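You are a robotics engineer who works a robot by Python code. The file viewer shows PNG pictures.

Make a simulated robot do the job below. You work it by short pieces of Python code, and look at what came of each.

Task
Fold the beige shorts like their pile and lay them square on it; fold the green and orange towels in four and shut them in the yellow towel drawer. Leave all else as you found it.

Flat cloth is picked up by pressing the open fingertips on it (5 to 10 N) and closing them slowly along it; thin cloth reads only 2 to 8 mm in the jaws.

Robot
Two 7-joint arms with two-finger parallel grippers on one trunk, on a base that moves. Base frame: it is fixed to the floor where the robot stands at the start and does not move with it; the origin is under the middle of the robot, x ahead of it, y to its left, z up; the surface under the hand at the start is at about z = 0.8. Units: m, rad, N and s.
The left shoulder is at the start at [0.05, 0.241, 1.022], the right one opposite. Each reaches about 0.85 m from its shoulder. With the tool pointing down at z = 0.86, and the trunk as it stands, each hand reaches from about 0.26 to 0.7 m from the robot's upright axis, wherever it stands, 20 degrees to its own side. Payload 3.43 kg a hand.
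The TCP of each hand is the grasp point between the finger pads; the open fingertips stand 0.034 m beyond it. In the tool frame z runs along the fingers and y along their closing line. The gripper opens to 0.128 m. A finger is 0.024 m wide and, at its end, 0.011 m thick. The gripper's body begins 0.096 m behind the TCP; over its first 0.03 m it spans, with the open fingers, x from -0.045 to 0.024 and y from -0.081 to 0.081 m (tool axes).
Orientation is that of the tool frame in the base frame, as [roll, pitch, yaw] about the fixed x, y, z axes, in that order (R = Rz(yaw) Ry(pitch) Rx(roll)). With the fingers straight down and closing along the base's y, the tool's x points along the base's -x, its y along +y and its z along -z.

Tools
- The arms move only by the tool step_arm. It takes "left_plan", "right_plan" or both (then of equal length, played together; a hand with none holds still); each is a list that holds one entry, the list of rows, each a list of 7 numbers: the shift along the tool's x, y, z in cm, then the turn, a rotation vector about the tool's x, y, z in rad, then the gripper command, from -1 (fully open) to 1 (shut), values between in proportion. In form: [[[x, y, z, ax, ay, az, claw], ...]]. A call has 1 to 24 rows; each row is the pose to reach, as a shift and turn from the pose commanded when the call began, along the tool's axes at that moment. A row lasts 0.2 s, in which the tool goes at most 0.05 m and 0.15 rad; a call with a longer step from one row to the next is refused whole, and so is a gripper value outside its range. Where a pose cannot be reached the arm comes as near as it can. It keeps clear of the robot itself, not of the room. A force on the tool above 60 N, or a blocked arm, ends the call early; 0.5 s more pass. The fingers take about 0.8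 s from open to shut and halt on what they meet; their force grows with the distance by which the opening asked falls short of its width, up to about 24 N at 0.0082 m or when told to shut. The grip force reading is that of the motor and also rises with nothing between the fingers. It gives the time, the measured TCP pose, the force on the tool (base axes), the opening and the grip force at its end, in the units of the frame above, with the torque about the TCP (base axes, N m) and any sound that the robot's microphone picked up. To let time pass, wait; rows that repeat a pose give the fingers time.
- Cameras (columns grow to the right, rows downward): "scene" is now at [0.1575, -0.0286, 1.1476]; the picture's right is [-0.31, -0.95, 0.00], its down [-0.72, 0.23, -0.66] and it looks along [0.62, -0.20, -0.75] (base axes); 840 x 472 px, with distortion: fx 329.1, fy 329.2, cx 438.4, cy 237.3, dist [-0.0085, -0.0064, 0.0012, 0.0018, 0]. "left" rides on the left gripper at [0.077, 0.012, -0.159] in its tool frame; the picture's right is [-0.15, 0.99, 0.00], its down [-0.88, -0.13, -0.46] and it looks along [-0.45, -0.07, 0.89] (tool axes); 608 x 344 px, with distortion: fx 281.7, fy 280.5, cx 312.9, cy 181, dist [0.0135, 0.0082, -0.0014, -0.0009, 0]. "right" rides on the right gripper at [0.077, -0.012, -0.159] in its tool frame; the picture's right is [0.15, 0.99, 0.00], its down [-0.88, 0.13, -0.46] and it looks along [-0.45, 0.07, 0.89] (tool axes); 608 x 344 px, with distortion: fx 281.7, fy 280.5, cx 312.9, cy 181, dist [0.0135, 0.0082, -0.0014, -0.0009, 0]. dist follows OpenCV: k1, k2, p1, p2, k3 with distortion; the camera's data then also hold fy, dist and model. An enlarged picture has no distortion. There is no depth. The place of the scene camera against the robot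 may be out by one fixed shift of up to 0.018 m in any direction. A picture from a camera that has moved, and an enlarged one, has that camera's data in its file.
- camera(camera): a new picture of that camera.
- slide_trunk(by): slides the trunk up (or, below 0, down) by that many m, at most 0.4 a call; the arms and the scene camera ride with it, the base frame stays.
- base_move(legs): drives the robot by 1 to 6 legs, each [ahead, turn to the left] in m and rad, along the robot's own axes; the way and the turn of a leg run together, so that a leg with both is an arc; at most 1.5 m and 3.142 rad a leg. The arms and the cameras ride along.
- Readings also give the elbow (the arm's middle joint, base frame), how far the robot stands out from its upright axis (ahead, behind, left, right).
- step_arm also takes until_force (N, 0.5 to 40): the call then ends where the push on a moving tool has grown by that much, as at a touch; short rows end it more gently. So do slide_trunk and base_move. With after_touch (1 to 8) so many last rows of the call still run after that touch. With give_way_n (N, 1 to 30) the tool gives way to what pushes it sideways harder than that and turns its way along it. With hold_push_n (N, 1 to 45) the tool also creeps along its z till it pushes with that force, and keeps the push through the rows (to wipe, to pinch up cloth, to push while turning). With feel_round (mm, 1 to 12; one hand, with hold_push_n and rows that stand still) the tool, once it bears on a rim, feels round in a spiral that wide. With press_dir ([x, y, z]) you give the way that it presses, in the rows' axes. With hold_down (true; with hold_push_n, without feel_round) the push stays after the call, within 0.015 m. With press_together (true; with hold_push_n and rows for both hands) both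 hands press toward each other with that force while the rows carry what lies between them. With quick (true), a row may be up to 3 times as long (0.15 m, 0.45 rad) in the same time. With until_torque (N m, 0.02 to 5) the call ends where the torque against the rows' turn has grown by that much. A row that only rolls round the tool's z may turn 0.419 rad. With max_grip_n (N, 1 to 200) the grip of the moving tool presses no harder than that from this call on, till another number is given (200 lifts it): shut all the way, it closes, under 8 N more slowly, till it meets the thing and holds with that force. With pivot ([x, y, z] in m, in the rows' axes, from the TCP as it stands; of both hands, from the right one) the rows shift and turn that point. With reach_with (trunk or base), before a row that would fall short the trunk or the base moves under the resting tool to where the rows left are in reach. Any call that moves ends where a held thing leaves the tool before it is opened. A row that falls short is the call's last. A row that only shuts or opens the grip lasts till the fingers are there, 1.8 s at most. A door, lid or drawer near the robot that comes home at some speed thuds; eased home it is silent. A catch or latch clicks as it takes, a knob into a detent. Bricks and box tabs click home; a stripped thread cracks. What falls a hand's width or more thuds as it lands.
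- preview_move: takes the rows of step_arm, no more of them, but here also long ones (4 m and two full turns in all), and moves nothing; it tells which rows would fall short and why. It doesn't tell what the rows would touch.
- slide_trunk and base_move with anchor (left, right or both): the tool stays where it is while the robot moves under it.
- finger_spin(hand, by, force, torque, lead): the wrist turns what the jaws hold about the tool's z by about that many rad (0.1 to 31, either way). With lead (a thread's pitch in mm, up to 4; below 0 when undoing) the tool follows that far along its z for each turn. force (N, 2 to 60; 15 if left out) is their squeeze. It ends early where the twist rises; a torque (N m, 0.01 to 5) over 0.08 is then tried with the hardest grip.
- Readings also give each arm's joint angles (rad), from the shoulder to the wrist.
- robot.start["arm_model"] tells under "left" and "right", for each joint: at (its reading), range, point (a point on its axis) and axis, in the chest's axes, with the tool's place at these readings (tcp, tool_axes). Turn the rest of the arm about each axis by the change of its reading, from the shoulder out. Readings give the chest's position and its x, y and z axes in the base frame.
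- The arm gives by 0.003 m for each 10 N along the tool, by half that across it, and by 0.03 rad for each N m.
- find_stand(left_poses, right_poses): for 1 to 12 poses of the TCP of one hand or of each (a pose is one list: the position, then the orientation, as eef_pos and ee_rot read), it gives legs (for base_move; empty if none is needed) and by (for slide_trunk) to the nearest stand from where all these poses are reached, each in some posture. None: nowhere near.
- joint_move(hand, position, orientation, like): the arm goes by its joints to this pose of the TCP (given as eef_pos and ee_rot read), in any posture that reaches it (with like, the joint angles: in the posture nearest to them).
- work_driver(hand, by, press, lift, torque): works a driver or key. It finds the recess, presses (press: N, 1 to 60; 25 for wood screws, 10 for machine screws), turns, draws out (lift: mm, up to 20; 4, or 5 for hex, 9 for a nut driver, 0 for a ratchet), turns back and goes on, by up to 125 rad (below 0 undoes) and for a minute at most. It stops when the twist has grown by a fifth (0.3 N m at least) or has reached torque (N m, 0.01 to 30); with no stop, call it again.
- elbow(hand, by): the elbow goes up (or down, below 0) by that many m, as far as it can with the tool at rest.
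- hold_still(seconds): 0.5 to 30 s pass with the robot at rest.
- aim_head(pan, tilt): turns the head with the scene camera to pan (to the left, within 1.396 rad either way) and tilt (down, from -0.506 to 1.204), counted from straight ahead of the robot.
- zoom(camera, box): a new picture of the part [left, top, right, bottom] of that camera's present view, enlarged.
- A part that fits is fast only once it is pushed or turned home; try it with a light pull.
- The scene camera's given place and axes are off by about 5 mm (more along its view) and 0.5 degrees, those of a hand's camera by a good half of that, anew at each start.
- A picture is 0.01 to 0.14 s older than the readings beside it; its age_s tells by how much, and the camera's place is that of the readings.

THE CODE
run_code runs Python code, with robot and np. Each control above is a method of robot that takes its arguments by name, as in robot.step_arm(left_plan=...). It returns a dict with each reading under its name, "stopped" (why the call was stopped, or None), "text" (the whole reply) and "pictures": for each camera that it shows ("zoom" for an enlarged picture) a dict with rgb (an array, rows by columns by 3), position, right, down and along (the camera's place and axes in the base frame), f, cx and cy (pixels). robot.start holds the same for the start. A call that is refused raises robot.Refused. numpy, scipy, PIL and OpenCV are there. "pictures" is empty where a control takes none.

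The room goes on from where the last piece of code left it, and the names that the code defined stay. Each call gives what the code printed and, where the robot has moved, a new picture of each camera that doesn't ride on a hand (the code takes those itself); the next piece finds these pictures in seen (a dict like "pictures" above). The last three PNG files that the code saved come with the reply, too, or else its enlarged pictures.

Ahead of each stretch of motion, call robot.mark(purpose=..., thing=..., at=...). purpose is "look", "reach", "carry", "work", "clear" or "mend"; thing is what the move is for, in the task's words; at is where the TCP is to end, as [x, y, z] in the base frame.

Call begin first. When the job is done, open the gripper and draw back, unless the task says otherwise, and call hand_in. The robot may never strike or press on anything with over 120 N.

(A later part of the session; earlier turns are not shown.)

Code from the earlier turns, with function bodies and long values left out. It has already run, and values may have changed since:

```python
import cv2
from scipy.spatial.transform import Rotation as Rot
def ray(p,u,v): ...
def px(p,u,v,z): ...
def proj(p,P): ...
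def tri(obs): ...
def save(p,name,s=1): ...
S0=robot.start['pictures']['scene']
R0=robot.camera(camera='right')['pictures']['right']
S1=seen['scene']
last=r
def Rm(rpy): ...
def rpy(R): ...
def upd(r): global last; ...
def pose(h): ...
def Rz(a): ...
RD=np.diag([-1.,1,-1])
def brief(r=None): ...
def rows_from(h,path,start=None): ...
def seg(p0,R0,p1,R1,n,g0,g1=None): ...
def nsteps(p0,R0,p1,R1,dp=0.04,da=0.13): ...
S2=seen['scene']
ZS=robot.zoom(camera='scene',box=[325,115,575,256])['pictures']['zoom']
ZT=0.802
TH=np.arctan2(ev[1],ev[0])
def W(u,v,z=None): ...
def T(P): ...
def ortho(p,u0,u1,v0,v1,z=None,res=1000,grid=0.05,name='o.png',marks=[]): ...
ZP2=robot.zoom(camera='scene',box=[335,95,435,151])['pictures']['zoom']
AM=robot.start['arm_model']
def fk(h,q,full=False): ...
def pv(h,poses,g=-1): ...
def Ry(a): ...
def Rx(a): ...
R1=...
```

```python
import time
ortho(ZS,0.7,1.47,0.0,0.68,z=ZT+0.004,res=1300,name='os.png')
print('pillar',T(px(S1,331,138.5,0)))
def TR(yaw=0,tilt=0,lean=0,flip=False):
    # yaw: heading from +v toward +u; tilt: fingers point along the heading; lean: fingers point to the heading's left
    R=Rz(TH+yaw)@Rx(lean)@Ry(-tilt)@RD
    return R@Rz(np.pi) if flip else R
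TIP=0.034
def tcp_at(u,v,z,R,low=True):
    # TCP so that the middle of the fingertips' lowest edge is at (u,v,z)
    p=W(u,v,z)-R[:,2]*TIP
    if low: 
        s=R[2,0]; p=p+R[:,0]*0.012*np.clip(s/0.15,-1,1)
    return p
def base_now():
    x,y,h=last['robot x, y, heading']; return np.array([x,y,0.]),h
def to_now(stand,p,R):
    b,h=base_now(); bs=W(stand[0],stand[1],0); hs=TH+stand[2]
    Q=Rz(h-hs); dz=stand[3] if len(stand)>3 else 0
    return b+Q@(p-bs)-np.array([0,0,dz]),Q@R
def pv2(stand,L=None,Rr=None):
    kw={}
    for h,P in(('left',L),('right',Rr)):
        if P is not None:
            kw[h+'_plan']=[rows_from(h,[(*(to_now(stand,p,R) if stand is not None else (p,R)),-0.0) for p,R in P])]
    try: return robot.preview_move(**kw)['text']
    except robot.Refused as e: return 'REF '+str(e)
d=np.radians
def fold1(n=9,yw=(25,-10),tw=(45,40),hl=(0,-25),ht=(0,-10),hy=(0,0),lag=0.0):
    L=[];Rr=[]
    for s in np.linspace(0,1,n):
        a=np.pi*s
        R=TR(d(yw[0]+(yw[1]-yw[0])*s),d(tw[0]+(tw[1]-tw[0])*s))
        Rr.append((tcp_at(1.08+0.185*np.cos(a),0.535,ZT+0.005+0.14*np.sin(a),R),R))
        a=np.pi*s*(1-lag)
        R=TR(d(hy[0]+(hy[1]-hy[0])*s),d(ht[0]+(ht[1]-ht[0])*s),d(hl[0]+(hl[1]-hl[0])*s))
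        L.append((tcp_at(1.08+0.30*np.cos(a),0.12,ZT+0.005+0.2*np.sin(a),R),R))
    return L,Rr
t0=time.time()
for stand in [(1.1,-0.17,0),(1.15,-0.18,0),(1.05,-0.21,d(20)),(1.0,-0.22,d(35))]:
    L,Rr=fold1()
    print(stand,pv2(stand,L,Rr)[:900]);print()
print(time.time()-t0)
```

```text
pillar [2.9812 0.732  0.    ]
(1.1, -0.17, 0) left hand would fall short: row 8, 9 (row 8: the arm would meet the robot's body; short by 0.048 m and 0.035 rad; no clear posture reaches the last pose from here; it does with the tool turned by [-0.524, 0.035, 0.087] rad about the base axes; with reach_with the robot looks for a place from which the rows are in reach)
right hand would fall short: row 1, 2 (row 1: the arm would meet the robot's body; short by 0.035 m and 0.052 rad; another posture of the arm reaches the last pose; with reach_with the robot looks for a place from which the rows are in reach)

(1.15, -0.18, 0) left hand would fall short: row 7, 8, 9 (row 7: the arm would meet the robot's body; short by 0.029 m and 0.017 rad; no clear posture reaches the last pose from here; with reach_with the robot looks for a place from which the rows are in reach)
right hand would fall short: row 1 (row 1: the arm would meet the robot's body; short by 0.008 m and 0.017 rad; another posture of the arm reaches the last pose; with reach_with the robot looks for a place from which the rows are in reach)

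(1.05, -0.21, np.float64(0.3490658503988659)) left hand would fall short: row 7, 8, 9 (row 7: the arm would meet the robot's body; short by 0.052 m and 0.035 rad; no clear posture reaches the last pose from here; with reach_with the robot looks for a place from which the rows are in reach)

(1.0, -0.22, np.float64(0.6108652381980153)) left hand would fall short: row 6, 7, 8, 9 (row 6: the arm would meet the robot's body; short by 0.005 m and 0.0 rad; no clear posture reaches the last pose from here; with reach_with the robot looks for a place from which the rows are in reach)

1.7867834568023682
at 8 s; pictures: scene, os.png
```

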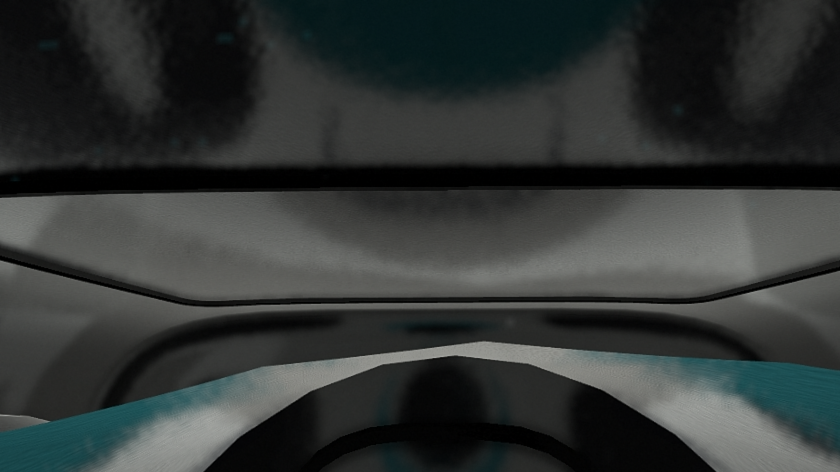

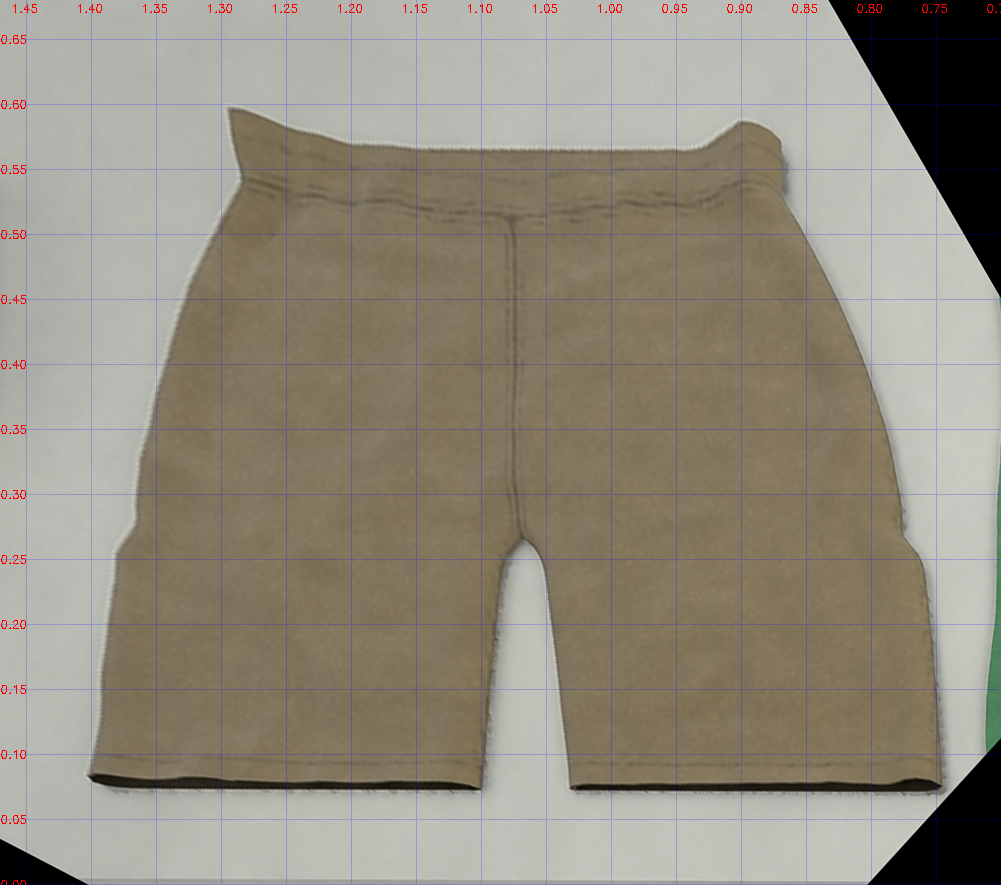

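```python
UC=1.072
def f1(s,flipL=True):
    a=np.pi*s
    R=TR(d(10-20*s),d(38),d(20*max(0,2*s-1)))
    pr=(tcp_at(UC+0.19*np.cos(a),0.54,ZT+0.005+0.13*np.sin(a),R),R)
    R=TR(0,d(20-20*min(1,2*s)),d(15*max(0,2*s-1)),flip=flipL)
    pl=(tcp_at(UC+0.305*np.cos(a),0.115,ZT+0.005+0.2*np.sin(a),R),R)
    return pl,pr
pre=[(W(1.3,0.0,1.0),TR(d(90+45)))]
for A,B,sm in [((0.87,-0.22,d(50)),(0.87,-0.22,d(10)),0.6),((0.9,-0.22,d(48)),(0.9,-0.22,d(5)),0.58),((0.87,-0.22,d(55),-0.05),(0.87,-0.22,d(10),-0.05),0.58)]:
    P=[f1(s) for s in np.linspace(0,sm,7)]
    print('A',A,pv2(A,pre+[p[0] for p in P],[P[0][1]]+[p[1] for p in P])[:700])
    P=[f1(s) for s in np.linspace(sm,1,6)]
    print('B',B,pv2(B,[(W(1.15,0.15,1.0),TR(d(90)))]+[p[0] for p in P],[P[0][1]]+[p[1] for p in P])[:700]);print()
```

```text
A (0.87, -0.22, np.float64(0.8726646259971648)) left hand would fall short: row 8 (row 8: the arm would meet the robot's body; short by 0.039 m and 0.017 rad; no clear posture reaches the last pose from here; it does with the tool turned by [-0.209, -0.175, -0.017] rad about the base axes; with reach_with the robot looks for a place from which the rows are in reach)
right hand would fall short: row 1, 2, 3, 4 (row 1: the arm is stretched; short by 0.041 m and 0.087 rad; another posture of the arm reaches the last pose; with reach_with the robot looks for a place from which the rows are in reach)
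B (0.87, -0.22, np.float64(0.17453292519943295)) left hand would fall short: row 6, 7 (row 6: the arm would meet the robot's body; short by 0.055 m and 0.052 rad; no clear posture reaches the last pose from here; it does with the tool turned by [-0.436, -0.279, -0.087] rad about the base axes; with reach_with the robot looks for a place from which the rows are in reach)
right hand would fall short: row 1, 2, 3 (row 1: the arm would meet the robot's body; short by 0.027 m and 0.035 rad; another posture of the arm reaches the last pose; with reach_with the robot looks for a place from which the rows are in reach)

A (0.9, -0.22, np.float64(0.8377580409572782)) left hand would fall short: row 8 (row 8: the arm would meet the robot's body; short by 0.031 m and 0.017 rad; no clear posture reaches the last pose from here; it does with the tool turned by [-0.192, -0.175, -0.017] rad about the base axes; with reach_with the robot looks for a place from which the rows are in reach)
right hand would fall short: row 1, 2, 3 (row 1: the arm is stretched; short by 0.026 m and 0.052 rad; another posture of the arm reaches the last pose; with reach_with the robot looks for a place from which the rows are in reach)
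B (0.9, -0.22, np.float64(0.08726646259971647)) left hand would fall short: row 3, 4, 5, 6, 7 (row 3: the arm would meet the other arm; short by 0.016 m and 0.017 rad; no clear posture reaches the last pose from here; it does with the tool turned by [-0.401, -0.314, -0.087] rad about the base axes; with reach_with the robot looks for a place from which the rows are in reach)
right hand would fall short: row 1, 2, 3 (row 1: the arm would meet the robot's body; short by 0.043 m and 0.052 rad; another posture of the arm reaches the last pose; with reach_with the robot looks for a place from which the rows are in reach)

A (0.87, -0.22, np.float64(0.9599310885968813), -0.05) left hand would fall short: row 8 (row 8: the arm would meet the robot's body; short by 0.067 m and 0.052 rad; no clear posture reaches the last pose from here; it does with the tool turned by [-0.262, 0.052, 0.0] rad about the base axes; with reach_with the robot looks for a place from which the rows are in reach)
right hand would fall short: row 1, 2 (row 1: the arm is stretched; short by 0.004 m and 0.017 rad; another posture of the arm reaches the last pose; with reach_with the robot looks for a place from which the rows are in reach)
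B (0.87, -0.22, np.float64(0.17453292519943295), -0.05) left hand would fall short: row 6, 7 (row 6: the arm would meet the robot's body; short by 0.049 m and 0.052 rad; no clear posture reaches the last pose from here; it does with the tool turned by [-0.436, -0.279, -0.087] rad about the base axes; with reach_with the robot looks for a place from which the rows are in reach)
right hand would fall short: row 1, 2, 3 (row 1: the arm is stretched; short by 0.031 m and 0.035 rad; another posture of the arm reaches the last pose; with reach_with the robot looks for a place from which the rows are in reach)
at 8 s; pictures: scene
```

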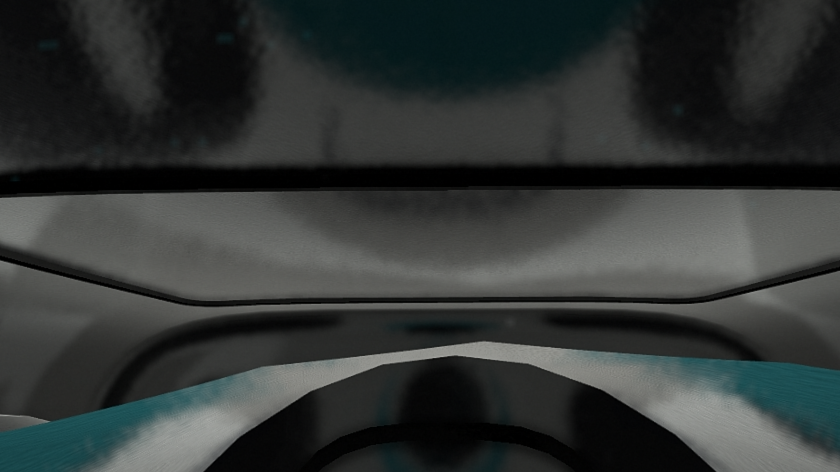

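```python
import re
def shortrows(t,h):
    m=re.search(h+r' hand would fall short: row ([\d, ]+)\(row \d+: ([^;]*);',t)
    return ([int(x) for x in m.group(1).split(',')],m.group(2)) if m else ([],'')
park=(np.array([0.15,-0.5,1.0]),RD)
for dz in [0,-0.12]:
  for z in [0.84]:
    print('dz',dz,'z',z)
    for x in [0.2,0.25,0.3,0.35,0.4,0.45,0.5,0.55,0.6,0.65]:
        ys=np.arange(0.4,-0.41,-0.05)
        R=Rz(np.pi/2)@RD
        Lp=[(np.array([x,y,z-dz]),R) for y in ys]
        t=pv2(None,Lp,[park]*len(Lp))
        sr,why=shortrows(t,'left')
        print(x,''.join('x' if i+1 in sr else '.' for i in range(len(ys))),why)
```

```text
dz 0 z 0.84
0.2 ..xxxxxxxxxxxxxxx joint 4 at its end (1 is at the shoulder)
0.25 ............xxxxx the arm would meet the robot's body
0.3 ............xxxxx the arm would meet the robot's body
0.35 ............xxxxx the arm would meet the robot's body
0.4 ............xxxxx the arm would meet the robot's body
0.45 ...........xxxxxx the arm would meet the robot's body
0.5 ...........xxxxxx the arm would meet the robot's body
0.55 ..........xxxxxxx the arm would meet the robot's body
0.6 ........xxxxxxxxx the arm would meet the robot's body
0.65 xxxxxxxxxxxxxxxxx the arm is stretched
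dz -0.12 z 0.84
0.2 xxxxxxxxxxxxxxxxx joint 4 at its end (1 is at the shoulder)
0.25 ..xxxxxxxxxxxxxxx joint 4 at its end (1 is at the shoulder)
0.3 ............xxxxx the arm would meet the robot's body
0.35 ............xxxxx the arm would meet the robot's body
0.4 ............xxxxx the arm would meet the robot's body
0.45 ............xxxxx the arm would meet the robot's body
0.5 ...........xxxxxx the arm would meet the robot's body
0.55 ..........xxxxxxx the arm would meet the robot's body
0.6 .........xxxxxxxx the arm would meet the robot's body
0.65 x.....xxxxxxxxxxx the arm is stretched
at 8 s; pictures: scene
```

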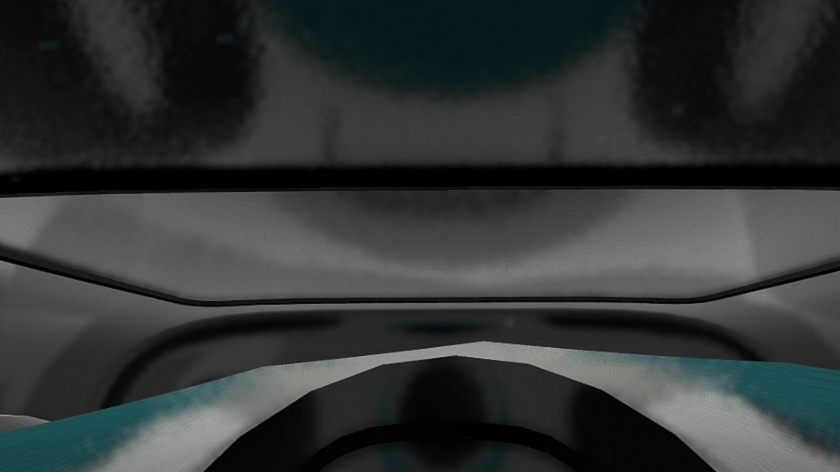

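```python
for ang in [0,0.8]:
  for z in [1.0,1.08]:
    R1=Rz(ang)@Ry(1.1)@RD
    rs=[0.33,0.28,0.25,0.23,0.21,0.19,0.17,0.15,0.13,0.11,0.09]
    t=pv('left',[((r*np.cos(ang),r*np.sin(ang),z),R1) for r in rs])
    print(ang,z,t[:140])
def waist(s,tilt0=42,yaw0=12):
    a=np.pi*s
    R=TR(d(yaw0*(1-s)),d(tilt0-(tilt0-25)*s),d(22*max(0,2*s-1)))
    return (tcp_at(UC+0.19*np.cos(a),0.54,ZT+0.005+0.12*np.sin(a),R),R)
def hem(s,flip=True):
    a=np.pi*s
    R=TR(0,0,d(15*max(0,4*s-3)),flip=flip)
    return (tcp_at(UC+0.305*np.cos(a),0.115+0.05*np.sin(a)**2,ZT+0.005+0.16*np.sin(a),R),R)
pre=[(W(1.3,0.0,1.0),TR(d(90+45)))]
for A,B,sm in [((0.97,-0.22,d(40),-0.06),(0.97,-0.22,d(-18),-0.06),0.52),((0.95,-0.22,d(40),-0.08),(0.95,-0.22,d(-15),-0.08),0.53),((1.0,-0.22,d(32),-0.08),(1.0,-0.22,d(-25),-0.08),0.55)]:
    ss=np.linspace(0,1,8)
    print('A',A,pv2(A,pre+[hem(s*sm) for s in ss],[waist(0)]+[waist(s) for s in ss])[:700])
    ss=np.linspace(sm,1,6)
    print('B',B,pv2(B,[(W(1.15,0.15,1.0),TR(d(90)))]+[hem(s) for s in ss],[(W(0.45,0.1,1.0),TR(d(-18)))]*7)[:700]);print()
```

```text
0 1.0 left hand would fall short: row 7, 8, 9, 10, 11 (row 7: the arm would meet the robot's body; short by 0.004 m and 0.0 rad; no clear posture 
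0 1.08 left hand would fall short: row 7, 8, 9, 10, 11 (row 7: the arm would meet the robot's body; short by 0.004 m and 0.0 rad; no clear posture 
0.8 1.0 left hand would fall short: row 8, 9, 10, 11 (row 8: the arm would meet the robot's body; short by 0.019 m and 0.0 rad; no clear posture rea
0.8 1.08 left hand would fall short: row 7, 8, 9, 10, 11 (row 7: joint 4 at its end (1 is at the shoulder); short by 0.008 m and 0.0 rad; no clear po
A (0.97, -0.22, np.float64(0.6981317007977318), -0.06) left hand would fall short: row 9 (row 9: the arm would meet the robot's body; short by 0.024 m and 0.0 rad; no clear posture reaches the last pose from here; it does with the tool turned by [-0.175, -0.192, 0.0] rad about the base axes; with reach_with the robot looks for a place from which the rows are in reach)
B (0.97, -0.22, np.float64(-0.3141592653589793), -0.06) left hand would fall short: row 2, 3, 4, 5, 6, 7 (row 2: joint 6, 7 at its end (1 is at the shoulder); short by 0.035 m and 1.658 rad; another posture of the arm reaches the last pose; with reach_with the robot looks for a place from which the rows are in reach)

A (0.95, -0.22, np.float64(0.6981317007977318), -0.08) left hand would fall short: row 9 (row 9: the arm would meet the robot's body; short by 0.017 m and 0.0 rad; no clear posture reaches the last pose from here; it does with the tool turned by [-0.175, -0.192, 0.0] rad about the base axes; with reach_with the robot looks for a place from which the rows are in reach)
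B (0.95, -0.22, np.float64(-0.2617993877991494), -0.08) left hand would fall short: row 2, 3, 4, 5, 6, 7 (row 2: joint 6, 7 at its end (1 is at the shoulder); short by 0.039 m and 1.71 rad; another posture of the arm reaches the last pose; with reach_with the robot looks for a place from which the rows are in reach)

A (1.0, -0.22, np.float64(0.5585053606381855), -0.08) left hand would fall short: row 9 (row 9: the arm would meet the robot's body; short by 0.022 m and 0.0 rad; no clear posture reaches the last pose from here; it does with the tool turned by [-0.14, -0.227, 0.0] rad about the base axes; with reach_with the robot looks for a place from which the rows are in reach)
B (1.0, -0.22, np.float64(-0.4363323129985824), -0.08) left hand would fall short: row 2, 3, 4, 5, 6, 7 (row 2: joint 6, 7 at its end (1 is at the shoulder); short by 0.039 m and 1.466 rad; another posture of the arm reaches the last pose; with reach_with the robot looks for a place from which the rows are in reach)
at 8 s; pictures: scene
```

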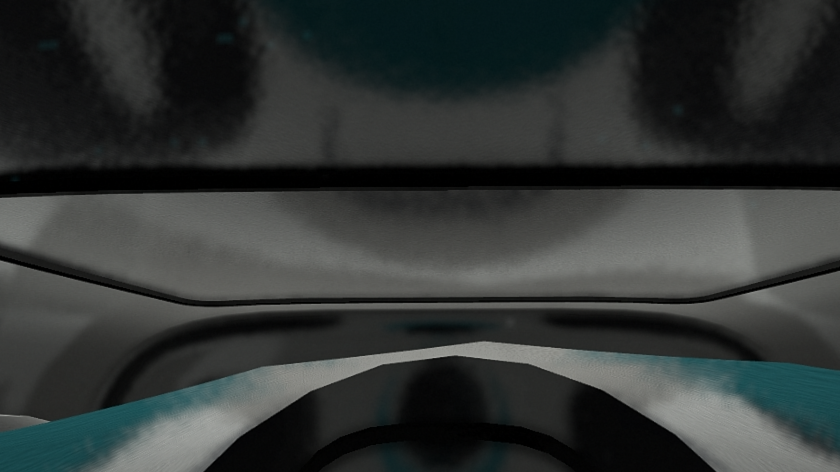

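```python
def rows_from(h,path,start=None):
    p0,R0=start if start is not None else pose(h)
    out=[];wp=np.zeros(3)
    for p,R,g in path:
        dd=R0.T@(np.array(p)-p0)*100
        w=Rot.from_matrix(R0.T@R).as_rotvec();n=np.linalg.norm(w)
        if n>1e-6:
            w2=w*(n-2*np.pi)/n
            if np.linalg.norm(w2-wp)<np.linalg.norm(w-wp): w=w2
        wp=w
        out.append([float(x) for x in (*dd,*w,g)])
    return out
def hem(s,flip=True):
    a=np.pi*s
    R=TR(0,0,d(np.interp(s,[0,0.5,0.75,1],[0,-15,0,15])),flip=flip)
    return (tcp_at(UC+0.305*np.cos(a),0.115+0.05*np.sin(a)**2,ZT+0.005+0.16*np.sin(a),R),R)
A,B,sm=(0.96,-0.22,d(40),-0.07),(0.96,-0.22,d(-18),-0.07),0.53
ss=np.linspace(0,1,8)
print('A',pv2(A,pre+[hem(s*sm) for s in ss],[waist(0)]+[waist(s) for s in ss])[:700])
ss=np.linspace(sm,1,6)
tB=pv2(B,[(W(1.15,0.15,1.0),TR(d(90)))]+[hem(s) for s in ss],[(W(0.45,0.1,1.0),TR(d(-18)))]*7);print('B',tB[:700])
from scipy.optimize import fsolve
def standT():
    x,y,h=last['robot x, y, heading'];q=T([x,y]);return np.array([q[0],q[1],h-TH])
def arc(s,L,t):
    u,v,a=s
    c=L*np.sinc(t/2/np.pi);return np.array([u+c*np.sin(a+t/2),v+c*np.cos(a+t/2),a+t])
def trace(s,legs):
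    out=[]
    for L,t in legs:
        out+=[arc(s,L*f,t*f) for f in np.linspace(0.1,1,10)];s=arc(s,L,t)
    return np.array(out)
def two_arcs(goal,L1,x0=(1.0,0.6)):
    s=standT()
    f=lambda x:(arc(arc(s,L1,x[0]),x[1],goal[2]-s[2]-x[0])-np.array(goal[:3]))[:2]
    x=fsolve(f,x0);return [[float(L1),float(x[0])],[float(x[1]),float(goal[2]-s[2]-x[0])]]
legs=two_arcs(A,0.15);print(legs);tr_=trace(standT(),legs);print(tr_[::3],tr_[:,1].max())
if 'every row' in tB:
    robot.mark(purpose='reach',thing='beige shorts',at=[float(x) for x in W(1.377,0.115,0.97)])
    upd(robot.aim_head(pan=-0.45,tilt=0.85))
    upd(robot.base_move(legs=legs));brief();print(standT(),last['stands out'])
```

```text
A every row is in reach
B every row is in reach
[[0.15, 1.2722670501804396], [0.6406044314923679, -0.9518166109603637]]
[[ 0.2787 -0.5188  0.5049]
 [ 0.3074 -0.4845  0.8866]
 [ 0.3468 -0.4633  1.2683]
 [ 0.3912 -0.4583  1.6499]
 [ 0.5824 -0.4461  1.3644]
 [ 0.7623 -0.3806  1.0789]
 [ 0.9166 -0.267   0.7933]] -0.21999999999997663
t 16.1 stopped None base [0.5264, 0.5286, 0.344] chest z 1.2218
  left [0.721, 0.967, 0.9702] [3.142, 0.002, -2.801] F [1.0, -2.4, 0.2] open 0.128 ff 0.0 q [1.742, 1.459, -1.81, 2.246, -1.599, 1.504, -2.356]
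  right [0.955, 0.3083, 0.9707] [3.142, 0.0, -2.8] F [-1.3, -0.5, 0.2] open 0.128 ff 0.1 q [1.515, 1.461, -1.571, 2.244, -1.609, 1.532, -2.358]
[ 0.9576 -0.2429  0.7267] [0.38, 0.28, 0.61, 0.61]
at 16 s; pictures: scene
```

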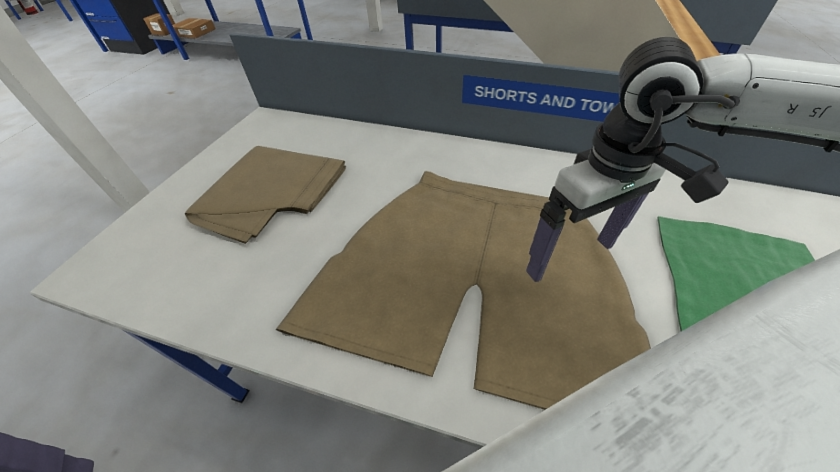

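```python
S3=seen['scene']
def zoom(box,cam='scene'): return robot.zoom(camera=cam,box=[int(b) for b in box])['pictures']['zoom']
ZP3=zoom([165,135,365,248]);ZS3=zoom([260,160,680,420])
print('corners',[ (T(a).round(4),np.round(b,4)) for a,b in [tri([(S2,541/2,257/2),(S3,31,293)]),tri([(S2,815/2,180/2),(S3,259,107)]),tri([(ZS,230,273),(S3,433,376)]),tri([(ZS,276,305),(S3,475,388)]),tri([(ZS,69,159),(S3,277,328)]),tri([(ZS,475,58),(S3,425,170)]),tri([(ZS,562,138),(S3,495,203)])]])
save(ZP3,'zp3.png',1.5)
ortho(S3,0.6,2.0,-0.05,0.8,z=ZT+0.003,res=1000,name='o.png')
```

```text
corners [(array([1.899 , 0.0002, 0.805 ]), array([0.0022, 0.0022])), (array([1.8851, 0.7459, 0.8204]), array([0.0028, 0.0028])), (array([1.0847, 0.066 , 0.8179]), array([0.0019, 0.0019])), (array([1.0179, 0.0663, 0.8171]), array([0.0021, 0.0021])), (array([1.3647, 0.0669, 0.8237]), array([0.0032, 0.0032])), (array([1.2432, 0.5434, 0.8359]), array([0.0006, 0.0006])), (array([1.0538, 0.4841, 0.8216]), array([0.0002, 0.0002]))]
at 16 s; pictures: zp3.png, o.png
```

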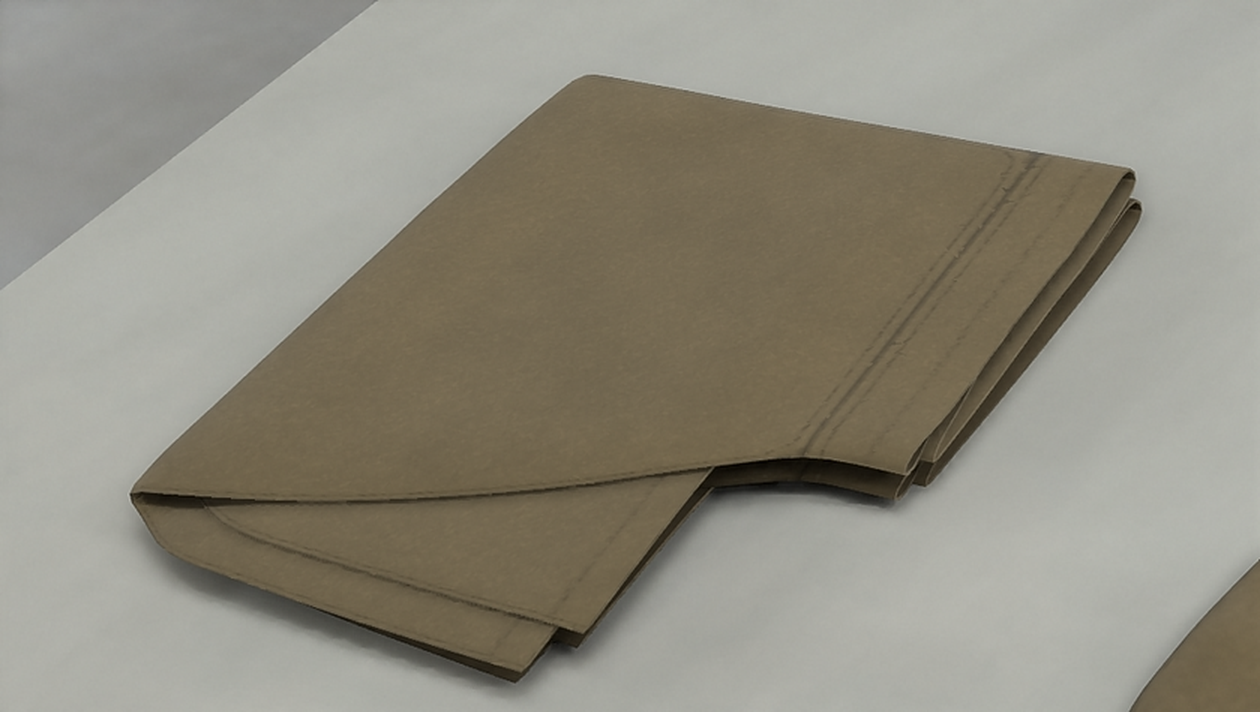

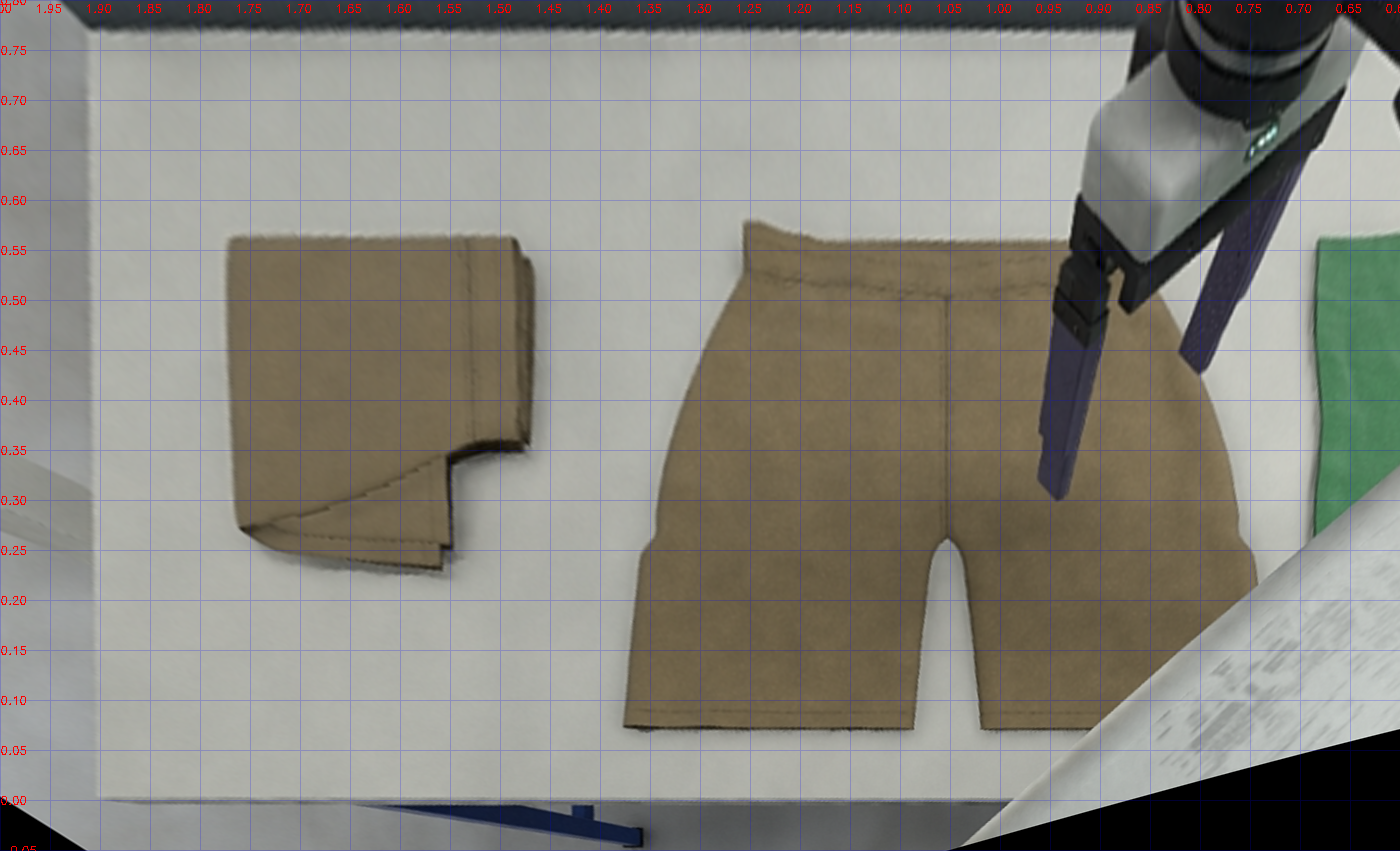

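```python
def cam(c): return robot.camera(camera=c)['pictures'][c]
R3=cam('right');L3=cam('left')
ZF3=zoom([505,195,665,285])
p,R=pose('right')
im=ZF3['rgb'].copy()
def tipcorners(p,R,op):
    return np.array([p+R@np.array([x,s*(op/2+t),0.034]) for s in(-1,1) for t in (0,0.011) for x in (-0.012,0.012)])
for q in proj(ZF3,tipcorners(p,R,0.128)): cv2.circle(im,(int(q[0]),int(q[1])),2,(255,255,0),-1)
save(im,'f.png',1.5)
im=R3['rgb'].copy()
for q in proj(R3,tipcorners(p,R,0.128)): cv2.circle(im,(int(q[0]),int(q[1])),1,(255,255,0),-1)
save(im,'r.png',2)
ortho(R3,0.6,1.3,-0.05,0.6,z=ZT+0.003,res=1300,name='o.png')
```

```text
at 16 s; pictures: f.png, r.png, o.png
```

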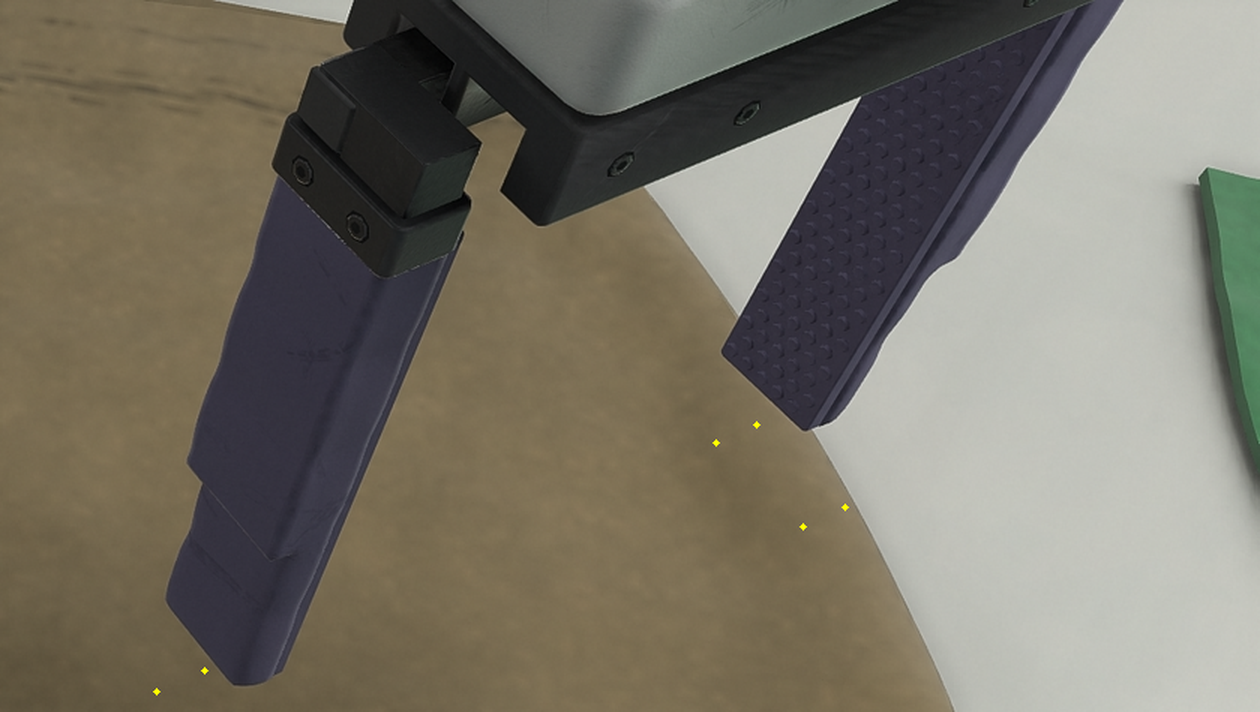

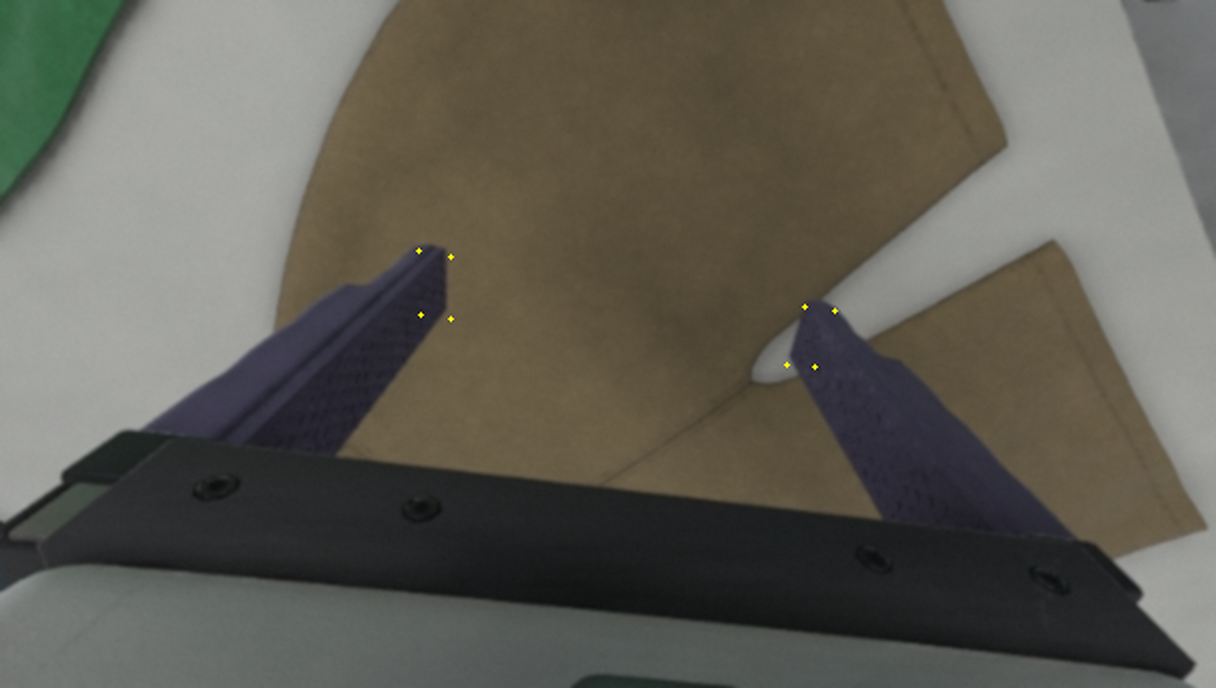

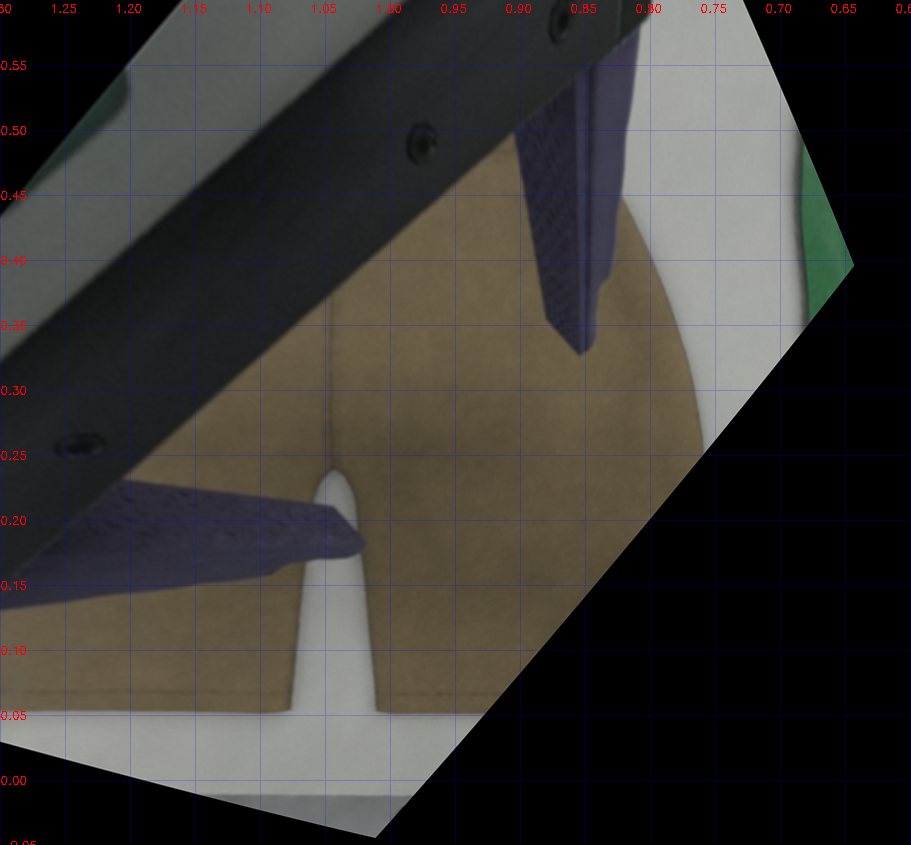

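```python
from scipy.optimize import least_squares
def tag(p,kind,hd): 
    q=dict(p);q['kind']=kind;q['hd']=hd;return q
h0=-0.005;h3=0.344
CAL={'scene':np.zeros(9),'left':np.zeros(9),'right':np.zeros(9)}
def corr(p,cal=None):
    c=(cal or CAL)[p['kind']];q=dict(p)
    A=np.array(p['axes0']) if 'axes0' in p else np.stack([p['right'],p['down'],p['along']],1)
    Q=Rot.from_rotvec(A@c[3:6]).as_matrix()
    q['position']=np.array(p['position'])+Rz(p['hd'])@c[:3]+A@c[6:9]
    for k in('right','down','along'): q[k]=Q@np.array(p[k])
    return q
def tz(z,base,kind,hd):
    q=tag(z,kind,hd);q['axes0']=np.stack([base['right'],base['down'],base['along']],1);return q
print({k:v for k,v in ZF3.items() if k!='rgb'})
c_={'S0':tag(S0,'scene',h0),'S1':tag(S1,'scene',h0),'S2':tag(S2,'scene',h0),'S3':tag(S3,'scene',h3),'ZS':tz(ZS,S2,'scene',h0),'ZS3':tz(ZS3,S3,'scene',h3),'ZF3':tz(ZF3,S3,'scene',h3),'R0':tag(R0,'right',h0),'R3':tag(R3,'right',h3)}
def sub(p,u,v,w=4):
    g=cv2.cvtColor(p['rgb'],cv2.COLOR_RGB2GRAY).astype(np.float32)
    c=cv2.cornerSubPix(g,np.array([[[u,v]]],np.float32),(w,w),(-1,-1),(3,30,0.01))[0,0]
    return tuple(c) if np.hypot(c[0]-u,c[1]-v)<2.5 else (u,v)
save(ZS3,'a.png',1.5)
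```

```text
{'position': array([0.6848, 0.5405, 1.3483]), 'right': array([-0.1095, -0.994 , -0.0002]), 'down': array([-0.7465,  0.0824, -0.6603]), 'along': array([ 0.6563, -0.0722, -0.751 ]), 'f': 1721.3, 'cx': -348.0, 'cy': 224.2, 'age_s': 0.027}
at 16 s; pictures: a.png
```

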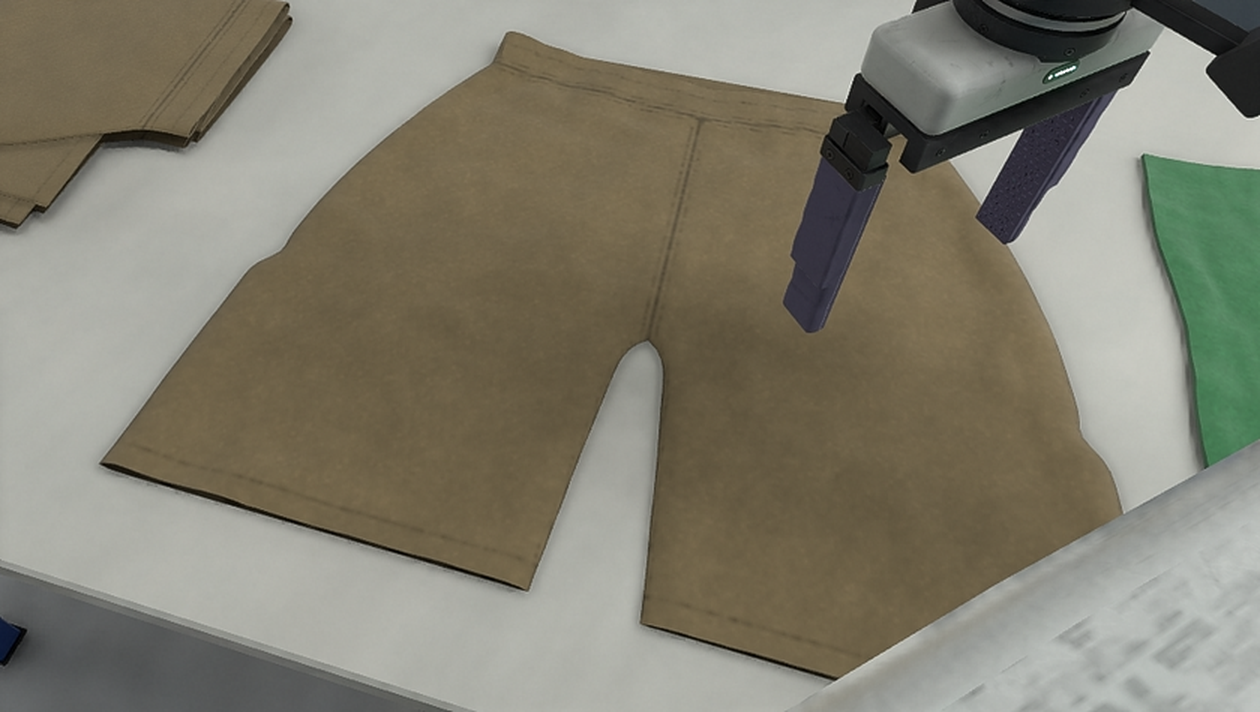

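```python
pR3,RR3=pose('right')
def tp(p,R,x,y): return np.array(p)+R@np.array([x,y,0.034])
known=[('ZF3',(722/1.5,352/1.5),tp(pR3,RR3,-0.012,-0.064),0.001),('ZF3',(805/1.5,431/1.5),tp(pR3,RR3,0.012,-0.064),0.001),('ZF3',(282/1.5,672/1.5),tp(pR3,RR3,0.012,0.064),0.0015),
 ('R3',(445/2,250/2),tp(pR3,RR3,0.012,-0.064),0.001),('R3',(445/2,309/2),tp(pR3,RR3,-0.012,-0.064),0.001),('R3',(792/2,356/2),tp(pR3,RR3,-0.012,0.064),0.001),
 ('S0',(246,255),tp([0.5033,0.0715,0.8125],RD,0,0.068),0.003),('S0',(347,232),tp([0.5033,0.0715,0.8125],RD,0,-0.068),0.003),
 ('S0',(547,190),tp([0.4574,-0.3688,0.8432],RD,0,0.068),0.003),('S0',(624,172),tp([0.4574,-0.3688,0.8432],RD,0,-0.068),0.003),
 ('S1',(481,274),tp([0.5033,0.0715,0.8125],RD,0,0.068),0.003),('S1',(574,303),tp([0.5033,0.0715,0.8125],RD,0,-0.068),0.003),
 ('S2',(273,309),tp([0.3298,0.3502,0.9699],RD,0,0.068),0.003),('S2',(345,343),tp([0.3298,0.3502,0.9699],RD,0,-0.068),0.003)]
feat={'crotch':(0.004,[('R3',(752/2,378/2)),('ZS3',(649/1.5,339/1.5)),('ZS',(408,215))]),
 'hRi':(0.003,[('R3',(1006/2,146/2)),('ZS3',(641/1.5,623/1.5)),('ZS',(276,305)),('S0',(61,155)),('S1',(403,141))]),
 'hLi':(0.003,[('R3',(1054/2,240/2)),('ZS3',(528/1.5,590/1.5)),('ZS',(230,273))]),
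 'hLo':(0.006,[('R3',(1207/2,528/2)),('ZS3',(100/1.5,464/1.5)),('ZS',(69,159))]),
 'seam':(0.005,[('ZS3',(700/1.5,119/1.5)),('ZS',(562,138))]),
 'gFL':(0.004,[('ZF3',(1205/1.5,169/1.5)),('S0',(318,51)),('S1',(617,127)),('S2',(595,190))]),
 'gNR':(0.003,[('S0',(395,176)),('S1',(651,278)),('S2',(605,352))]),
 'tFR':(0.0,[('S0',(655,208)),('R0',(219,6))]),
 'tFL':(0.0,[('S2',(270.5,128.5)),('S3',(31,293))]),
 'tBL':(0.0,[('S2',(407.5,90)),('S3',(259,107))])}
names=list(feat)
X0=np.concatenate([np.zeros(18),[0.8]]+[px(c_[feat[n][1][0][0]],*feat[n][1][0][1],0.8) for n in names])
def perp(p,uv,X):
    o,dd=ray(p,*uv);e=X-o;return e-dd*(e@dd),np.linalg.norm(e)
def res(x):
    cal={'scene':x[:9],'right':np.r_[0,0,0,x[12:18]]}
    cs={k:corr(v,cal) for k,v in c_.items()}
    r=[x[:3]/0.012,x[3:6]/0.007,x[6:9]/0.004,x[9:12],x[12:15]/0.004,x[15:18]/0.002]
    for k,uv,X,s in known: r.append(perp(cs[k],uv,X)[0]/s)
    for i,n in enumerate(names):
        X=x[19+3*i:22+3*i]
        r.append([(X[2]-x[18]-feat[n][0])/0.002])
        for k,uv in feat[n][1]:
            e,dist=perp(cs[k],uv,X);r.append(e/(0.001+dist*1.0/cs[k]['f']))
    return np.concatenate(r)
sol=least_squares(res,X0);x=sol.x
sd=np.sqrt(np.diag(np.linalg.inv(sol.jac.T@sol.jac)))
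print('scene',x[:9],'\nright',x[12:18],'\nZT',x[18],sd[18],'chi',np.sum(sol.fun**2),len(sol.fun))
for i,n in enumerate(names): print(n,T(x[19+3*i:22+3*i]),sd[19+3*i:22+3*i])
```

```text
scene [-0.0063  0.0053 -0.008  -0.0072  0.0002  0.0069  0.0018  0.0014 -0.0002] 
right [-0.0031 -0.0004  0.0022  0.0004  0.0021  0.0032] 
ZT 0.7991519353865105 0.0019675570879607945 chi 33.35194445315261 157
crotch [1.0472 0.2423 0.8032] [0.0021 0.0015 0.0024]
hRi [1.016  0.0561 0.8019] [0.0017 0.0015 0.002 ]
hLi [1.0834 0.0559 0.8023] [0.0018 0.0016 0.0023]
hLo [1.3671 0.0578 0.8058] [0.0024 0.0027 0.0025]
seam [1.0485 0.4746 0.8043] [0.0036 0.002  0.0026]
gFL [0.684  0.5311 0.8031] [0.0026 0.0024 0.0023]
gNR [0.4025 0.0305 0.8018] [0.0037 0.002  0.0027]
tFR [ 0.0058 -0.0206  0.799 ] [0.0016 0.002  0.0025]
tFL [ 1.8903 -0.0078  0.7989] [0.0059 0.0084 0.0028]
tBL [1.889  0.7465 0.799 ] [0.0121 0.0073 0.0028]
at 16 s; pictures: none, as the robot has not moved
```

```python
CAL['scene']=x[:9].copy();CAL['right']=np.r_[0,0,0,x[12:18]];ZT=float(x[18])
def hd_now(): return last['robot x, y, heading'][2]
def cam(c): return corr(tag(robot.camera(camera=c)['pictures'][c],c,hd_now()))
def zoom(box,c='scene'): return corr(tag(robot.zoom(camera=c,box=[int(b) for b in box])['pictures']['zoom'],c,hd_now()))
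C={k:corr(v) for k,v in c_.items()}
C['ZP']=corr(tag(ZP2,'scene',h0));C['ZP3']=corr(tag(ZP3,'scene',h3))
pts=np.array([px(C['S2'],541/2,257/2,ZT),px(C['S2'],1445/2,943/2,ZT),px(C['S0'],655,208,ZT),px(C['S0'],0,183,ZT),px(C['S3'],31,293,ZT),px(C['ZS3'],0,560/1.5,ZT),px(C['ZS3'],475/1.5,711/1.5,ZT)])
c=pts[:,:2].mean(0);u_,s_,vt=np.linalg.svd(pts[:,:2]-c);eu=vt[0]*np.sign(vt[0][1]);ev=np.array([eu[1],-eu[0]])
TH=np.arctan2(ev[1],ev[0]);print(TH,(pts[:,:2]-c)@ev)
O=c+eu*((pts[2,:2]-c)@eu);print(O,standT())
Z2=lambda u,v:(u/1.5,v/1.5)
for n,a,b in [('foldnear',(81,287),(132,493)),('hem low',(275,484),(522,672)),('hem up',(345,471),(585,628)),('waist near',(720,447),(908,472)),('waist far',(1155,292),(1133,172)),('fold far',(695,94),(587,75)),('bottom hem',(277,513),(517,682))]:
    X,e=tri([(C['ZP'],*Z2(*a)),(C['ZP3'],*Z2(*b))]);print(n,T(X),np.round(e,4))
X,e=tri([(C['ZS'],475,58),(C['ZS3'],*Z2(510,32))]);print('waist corner',T(X),e)
ortho(C['ZS3'],0.68,1.42,0.0,0.65,z=ZT+0.005,res=1400,name='o.png')
ortho(C['ZS'],0.68,1.42,0.0,0.65,z=ZT+0.005,res=1400,name='o2.png')
ortho(C['ZP3'],1.4,1.82,0.18,0.6,z=ZT+0.025,res=1800,name='op.png')
```

```text
-0.38936016757878666 [-0.0037 -0.0022  0.0008 -0.001   0.0015  0.0021  0.0024]
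[ 0.3777 -0.4346] [ 0.9475 -0.2281  0.7334]
foldnear [1.716  0.2568 0.8188] [0.0022 0.0022]
hem low [1.5255 0.2205 0.8174] [0.0001 0.0001]
hem up [1.5162 0.2417 0.8187] [0.0006 0.0006]
waist near [1.4481 0.3395 0.8195] [0.0001 0.0001]
waist far [1.4486 0.525  0.8221] [0. 0.]
fold far [1.711  0.5201 0.827 ] [0. 0.]
bottom hem [1.5397 0.2263 0.8014] [0.0006 0.0006]
waist corner [1.2323 0.5468 0.8178] [np.float64(0.0011713805375406364), np.float64(0.0011713805375403973)]
at 16 s; pictures: o.png, o2.png, op.png
```

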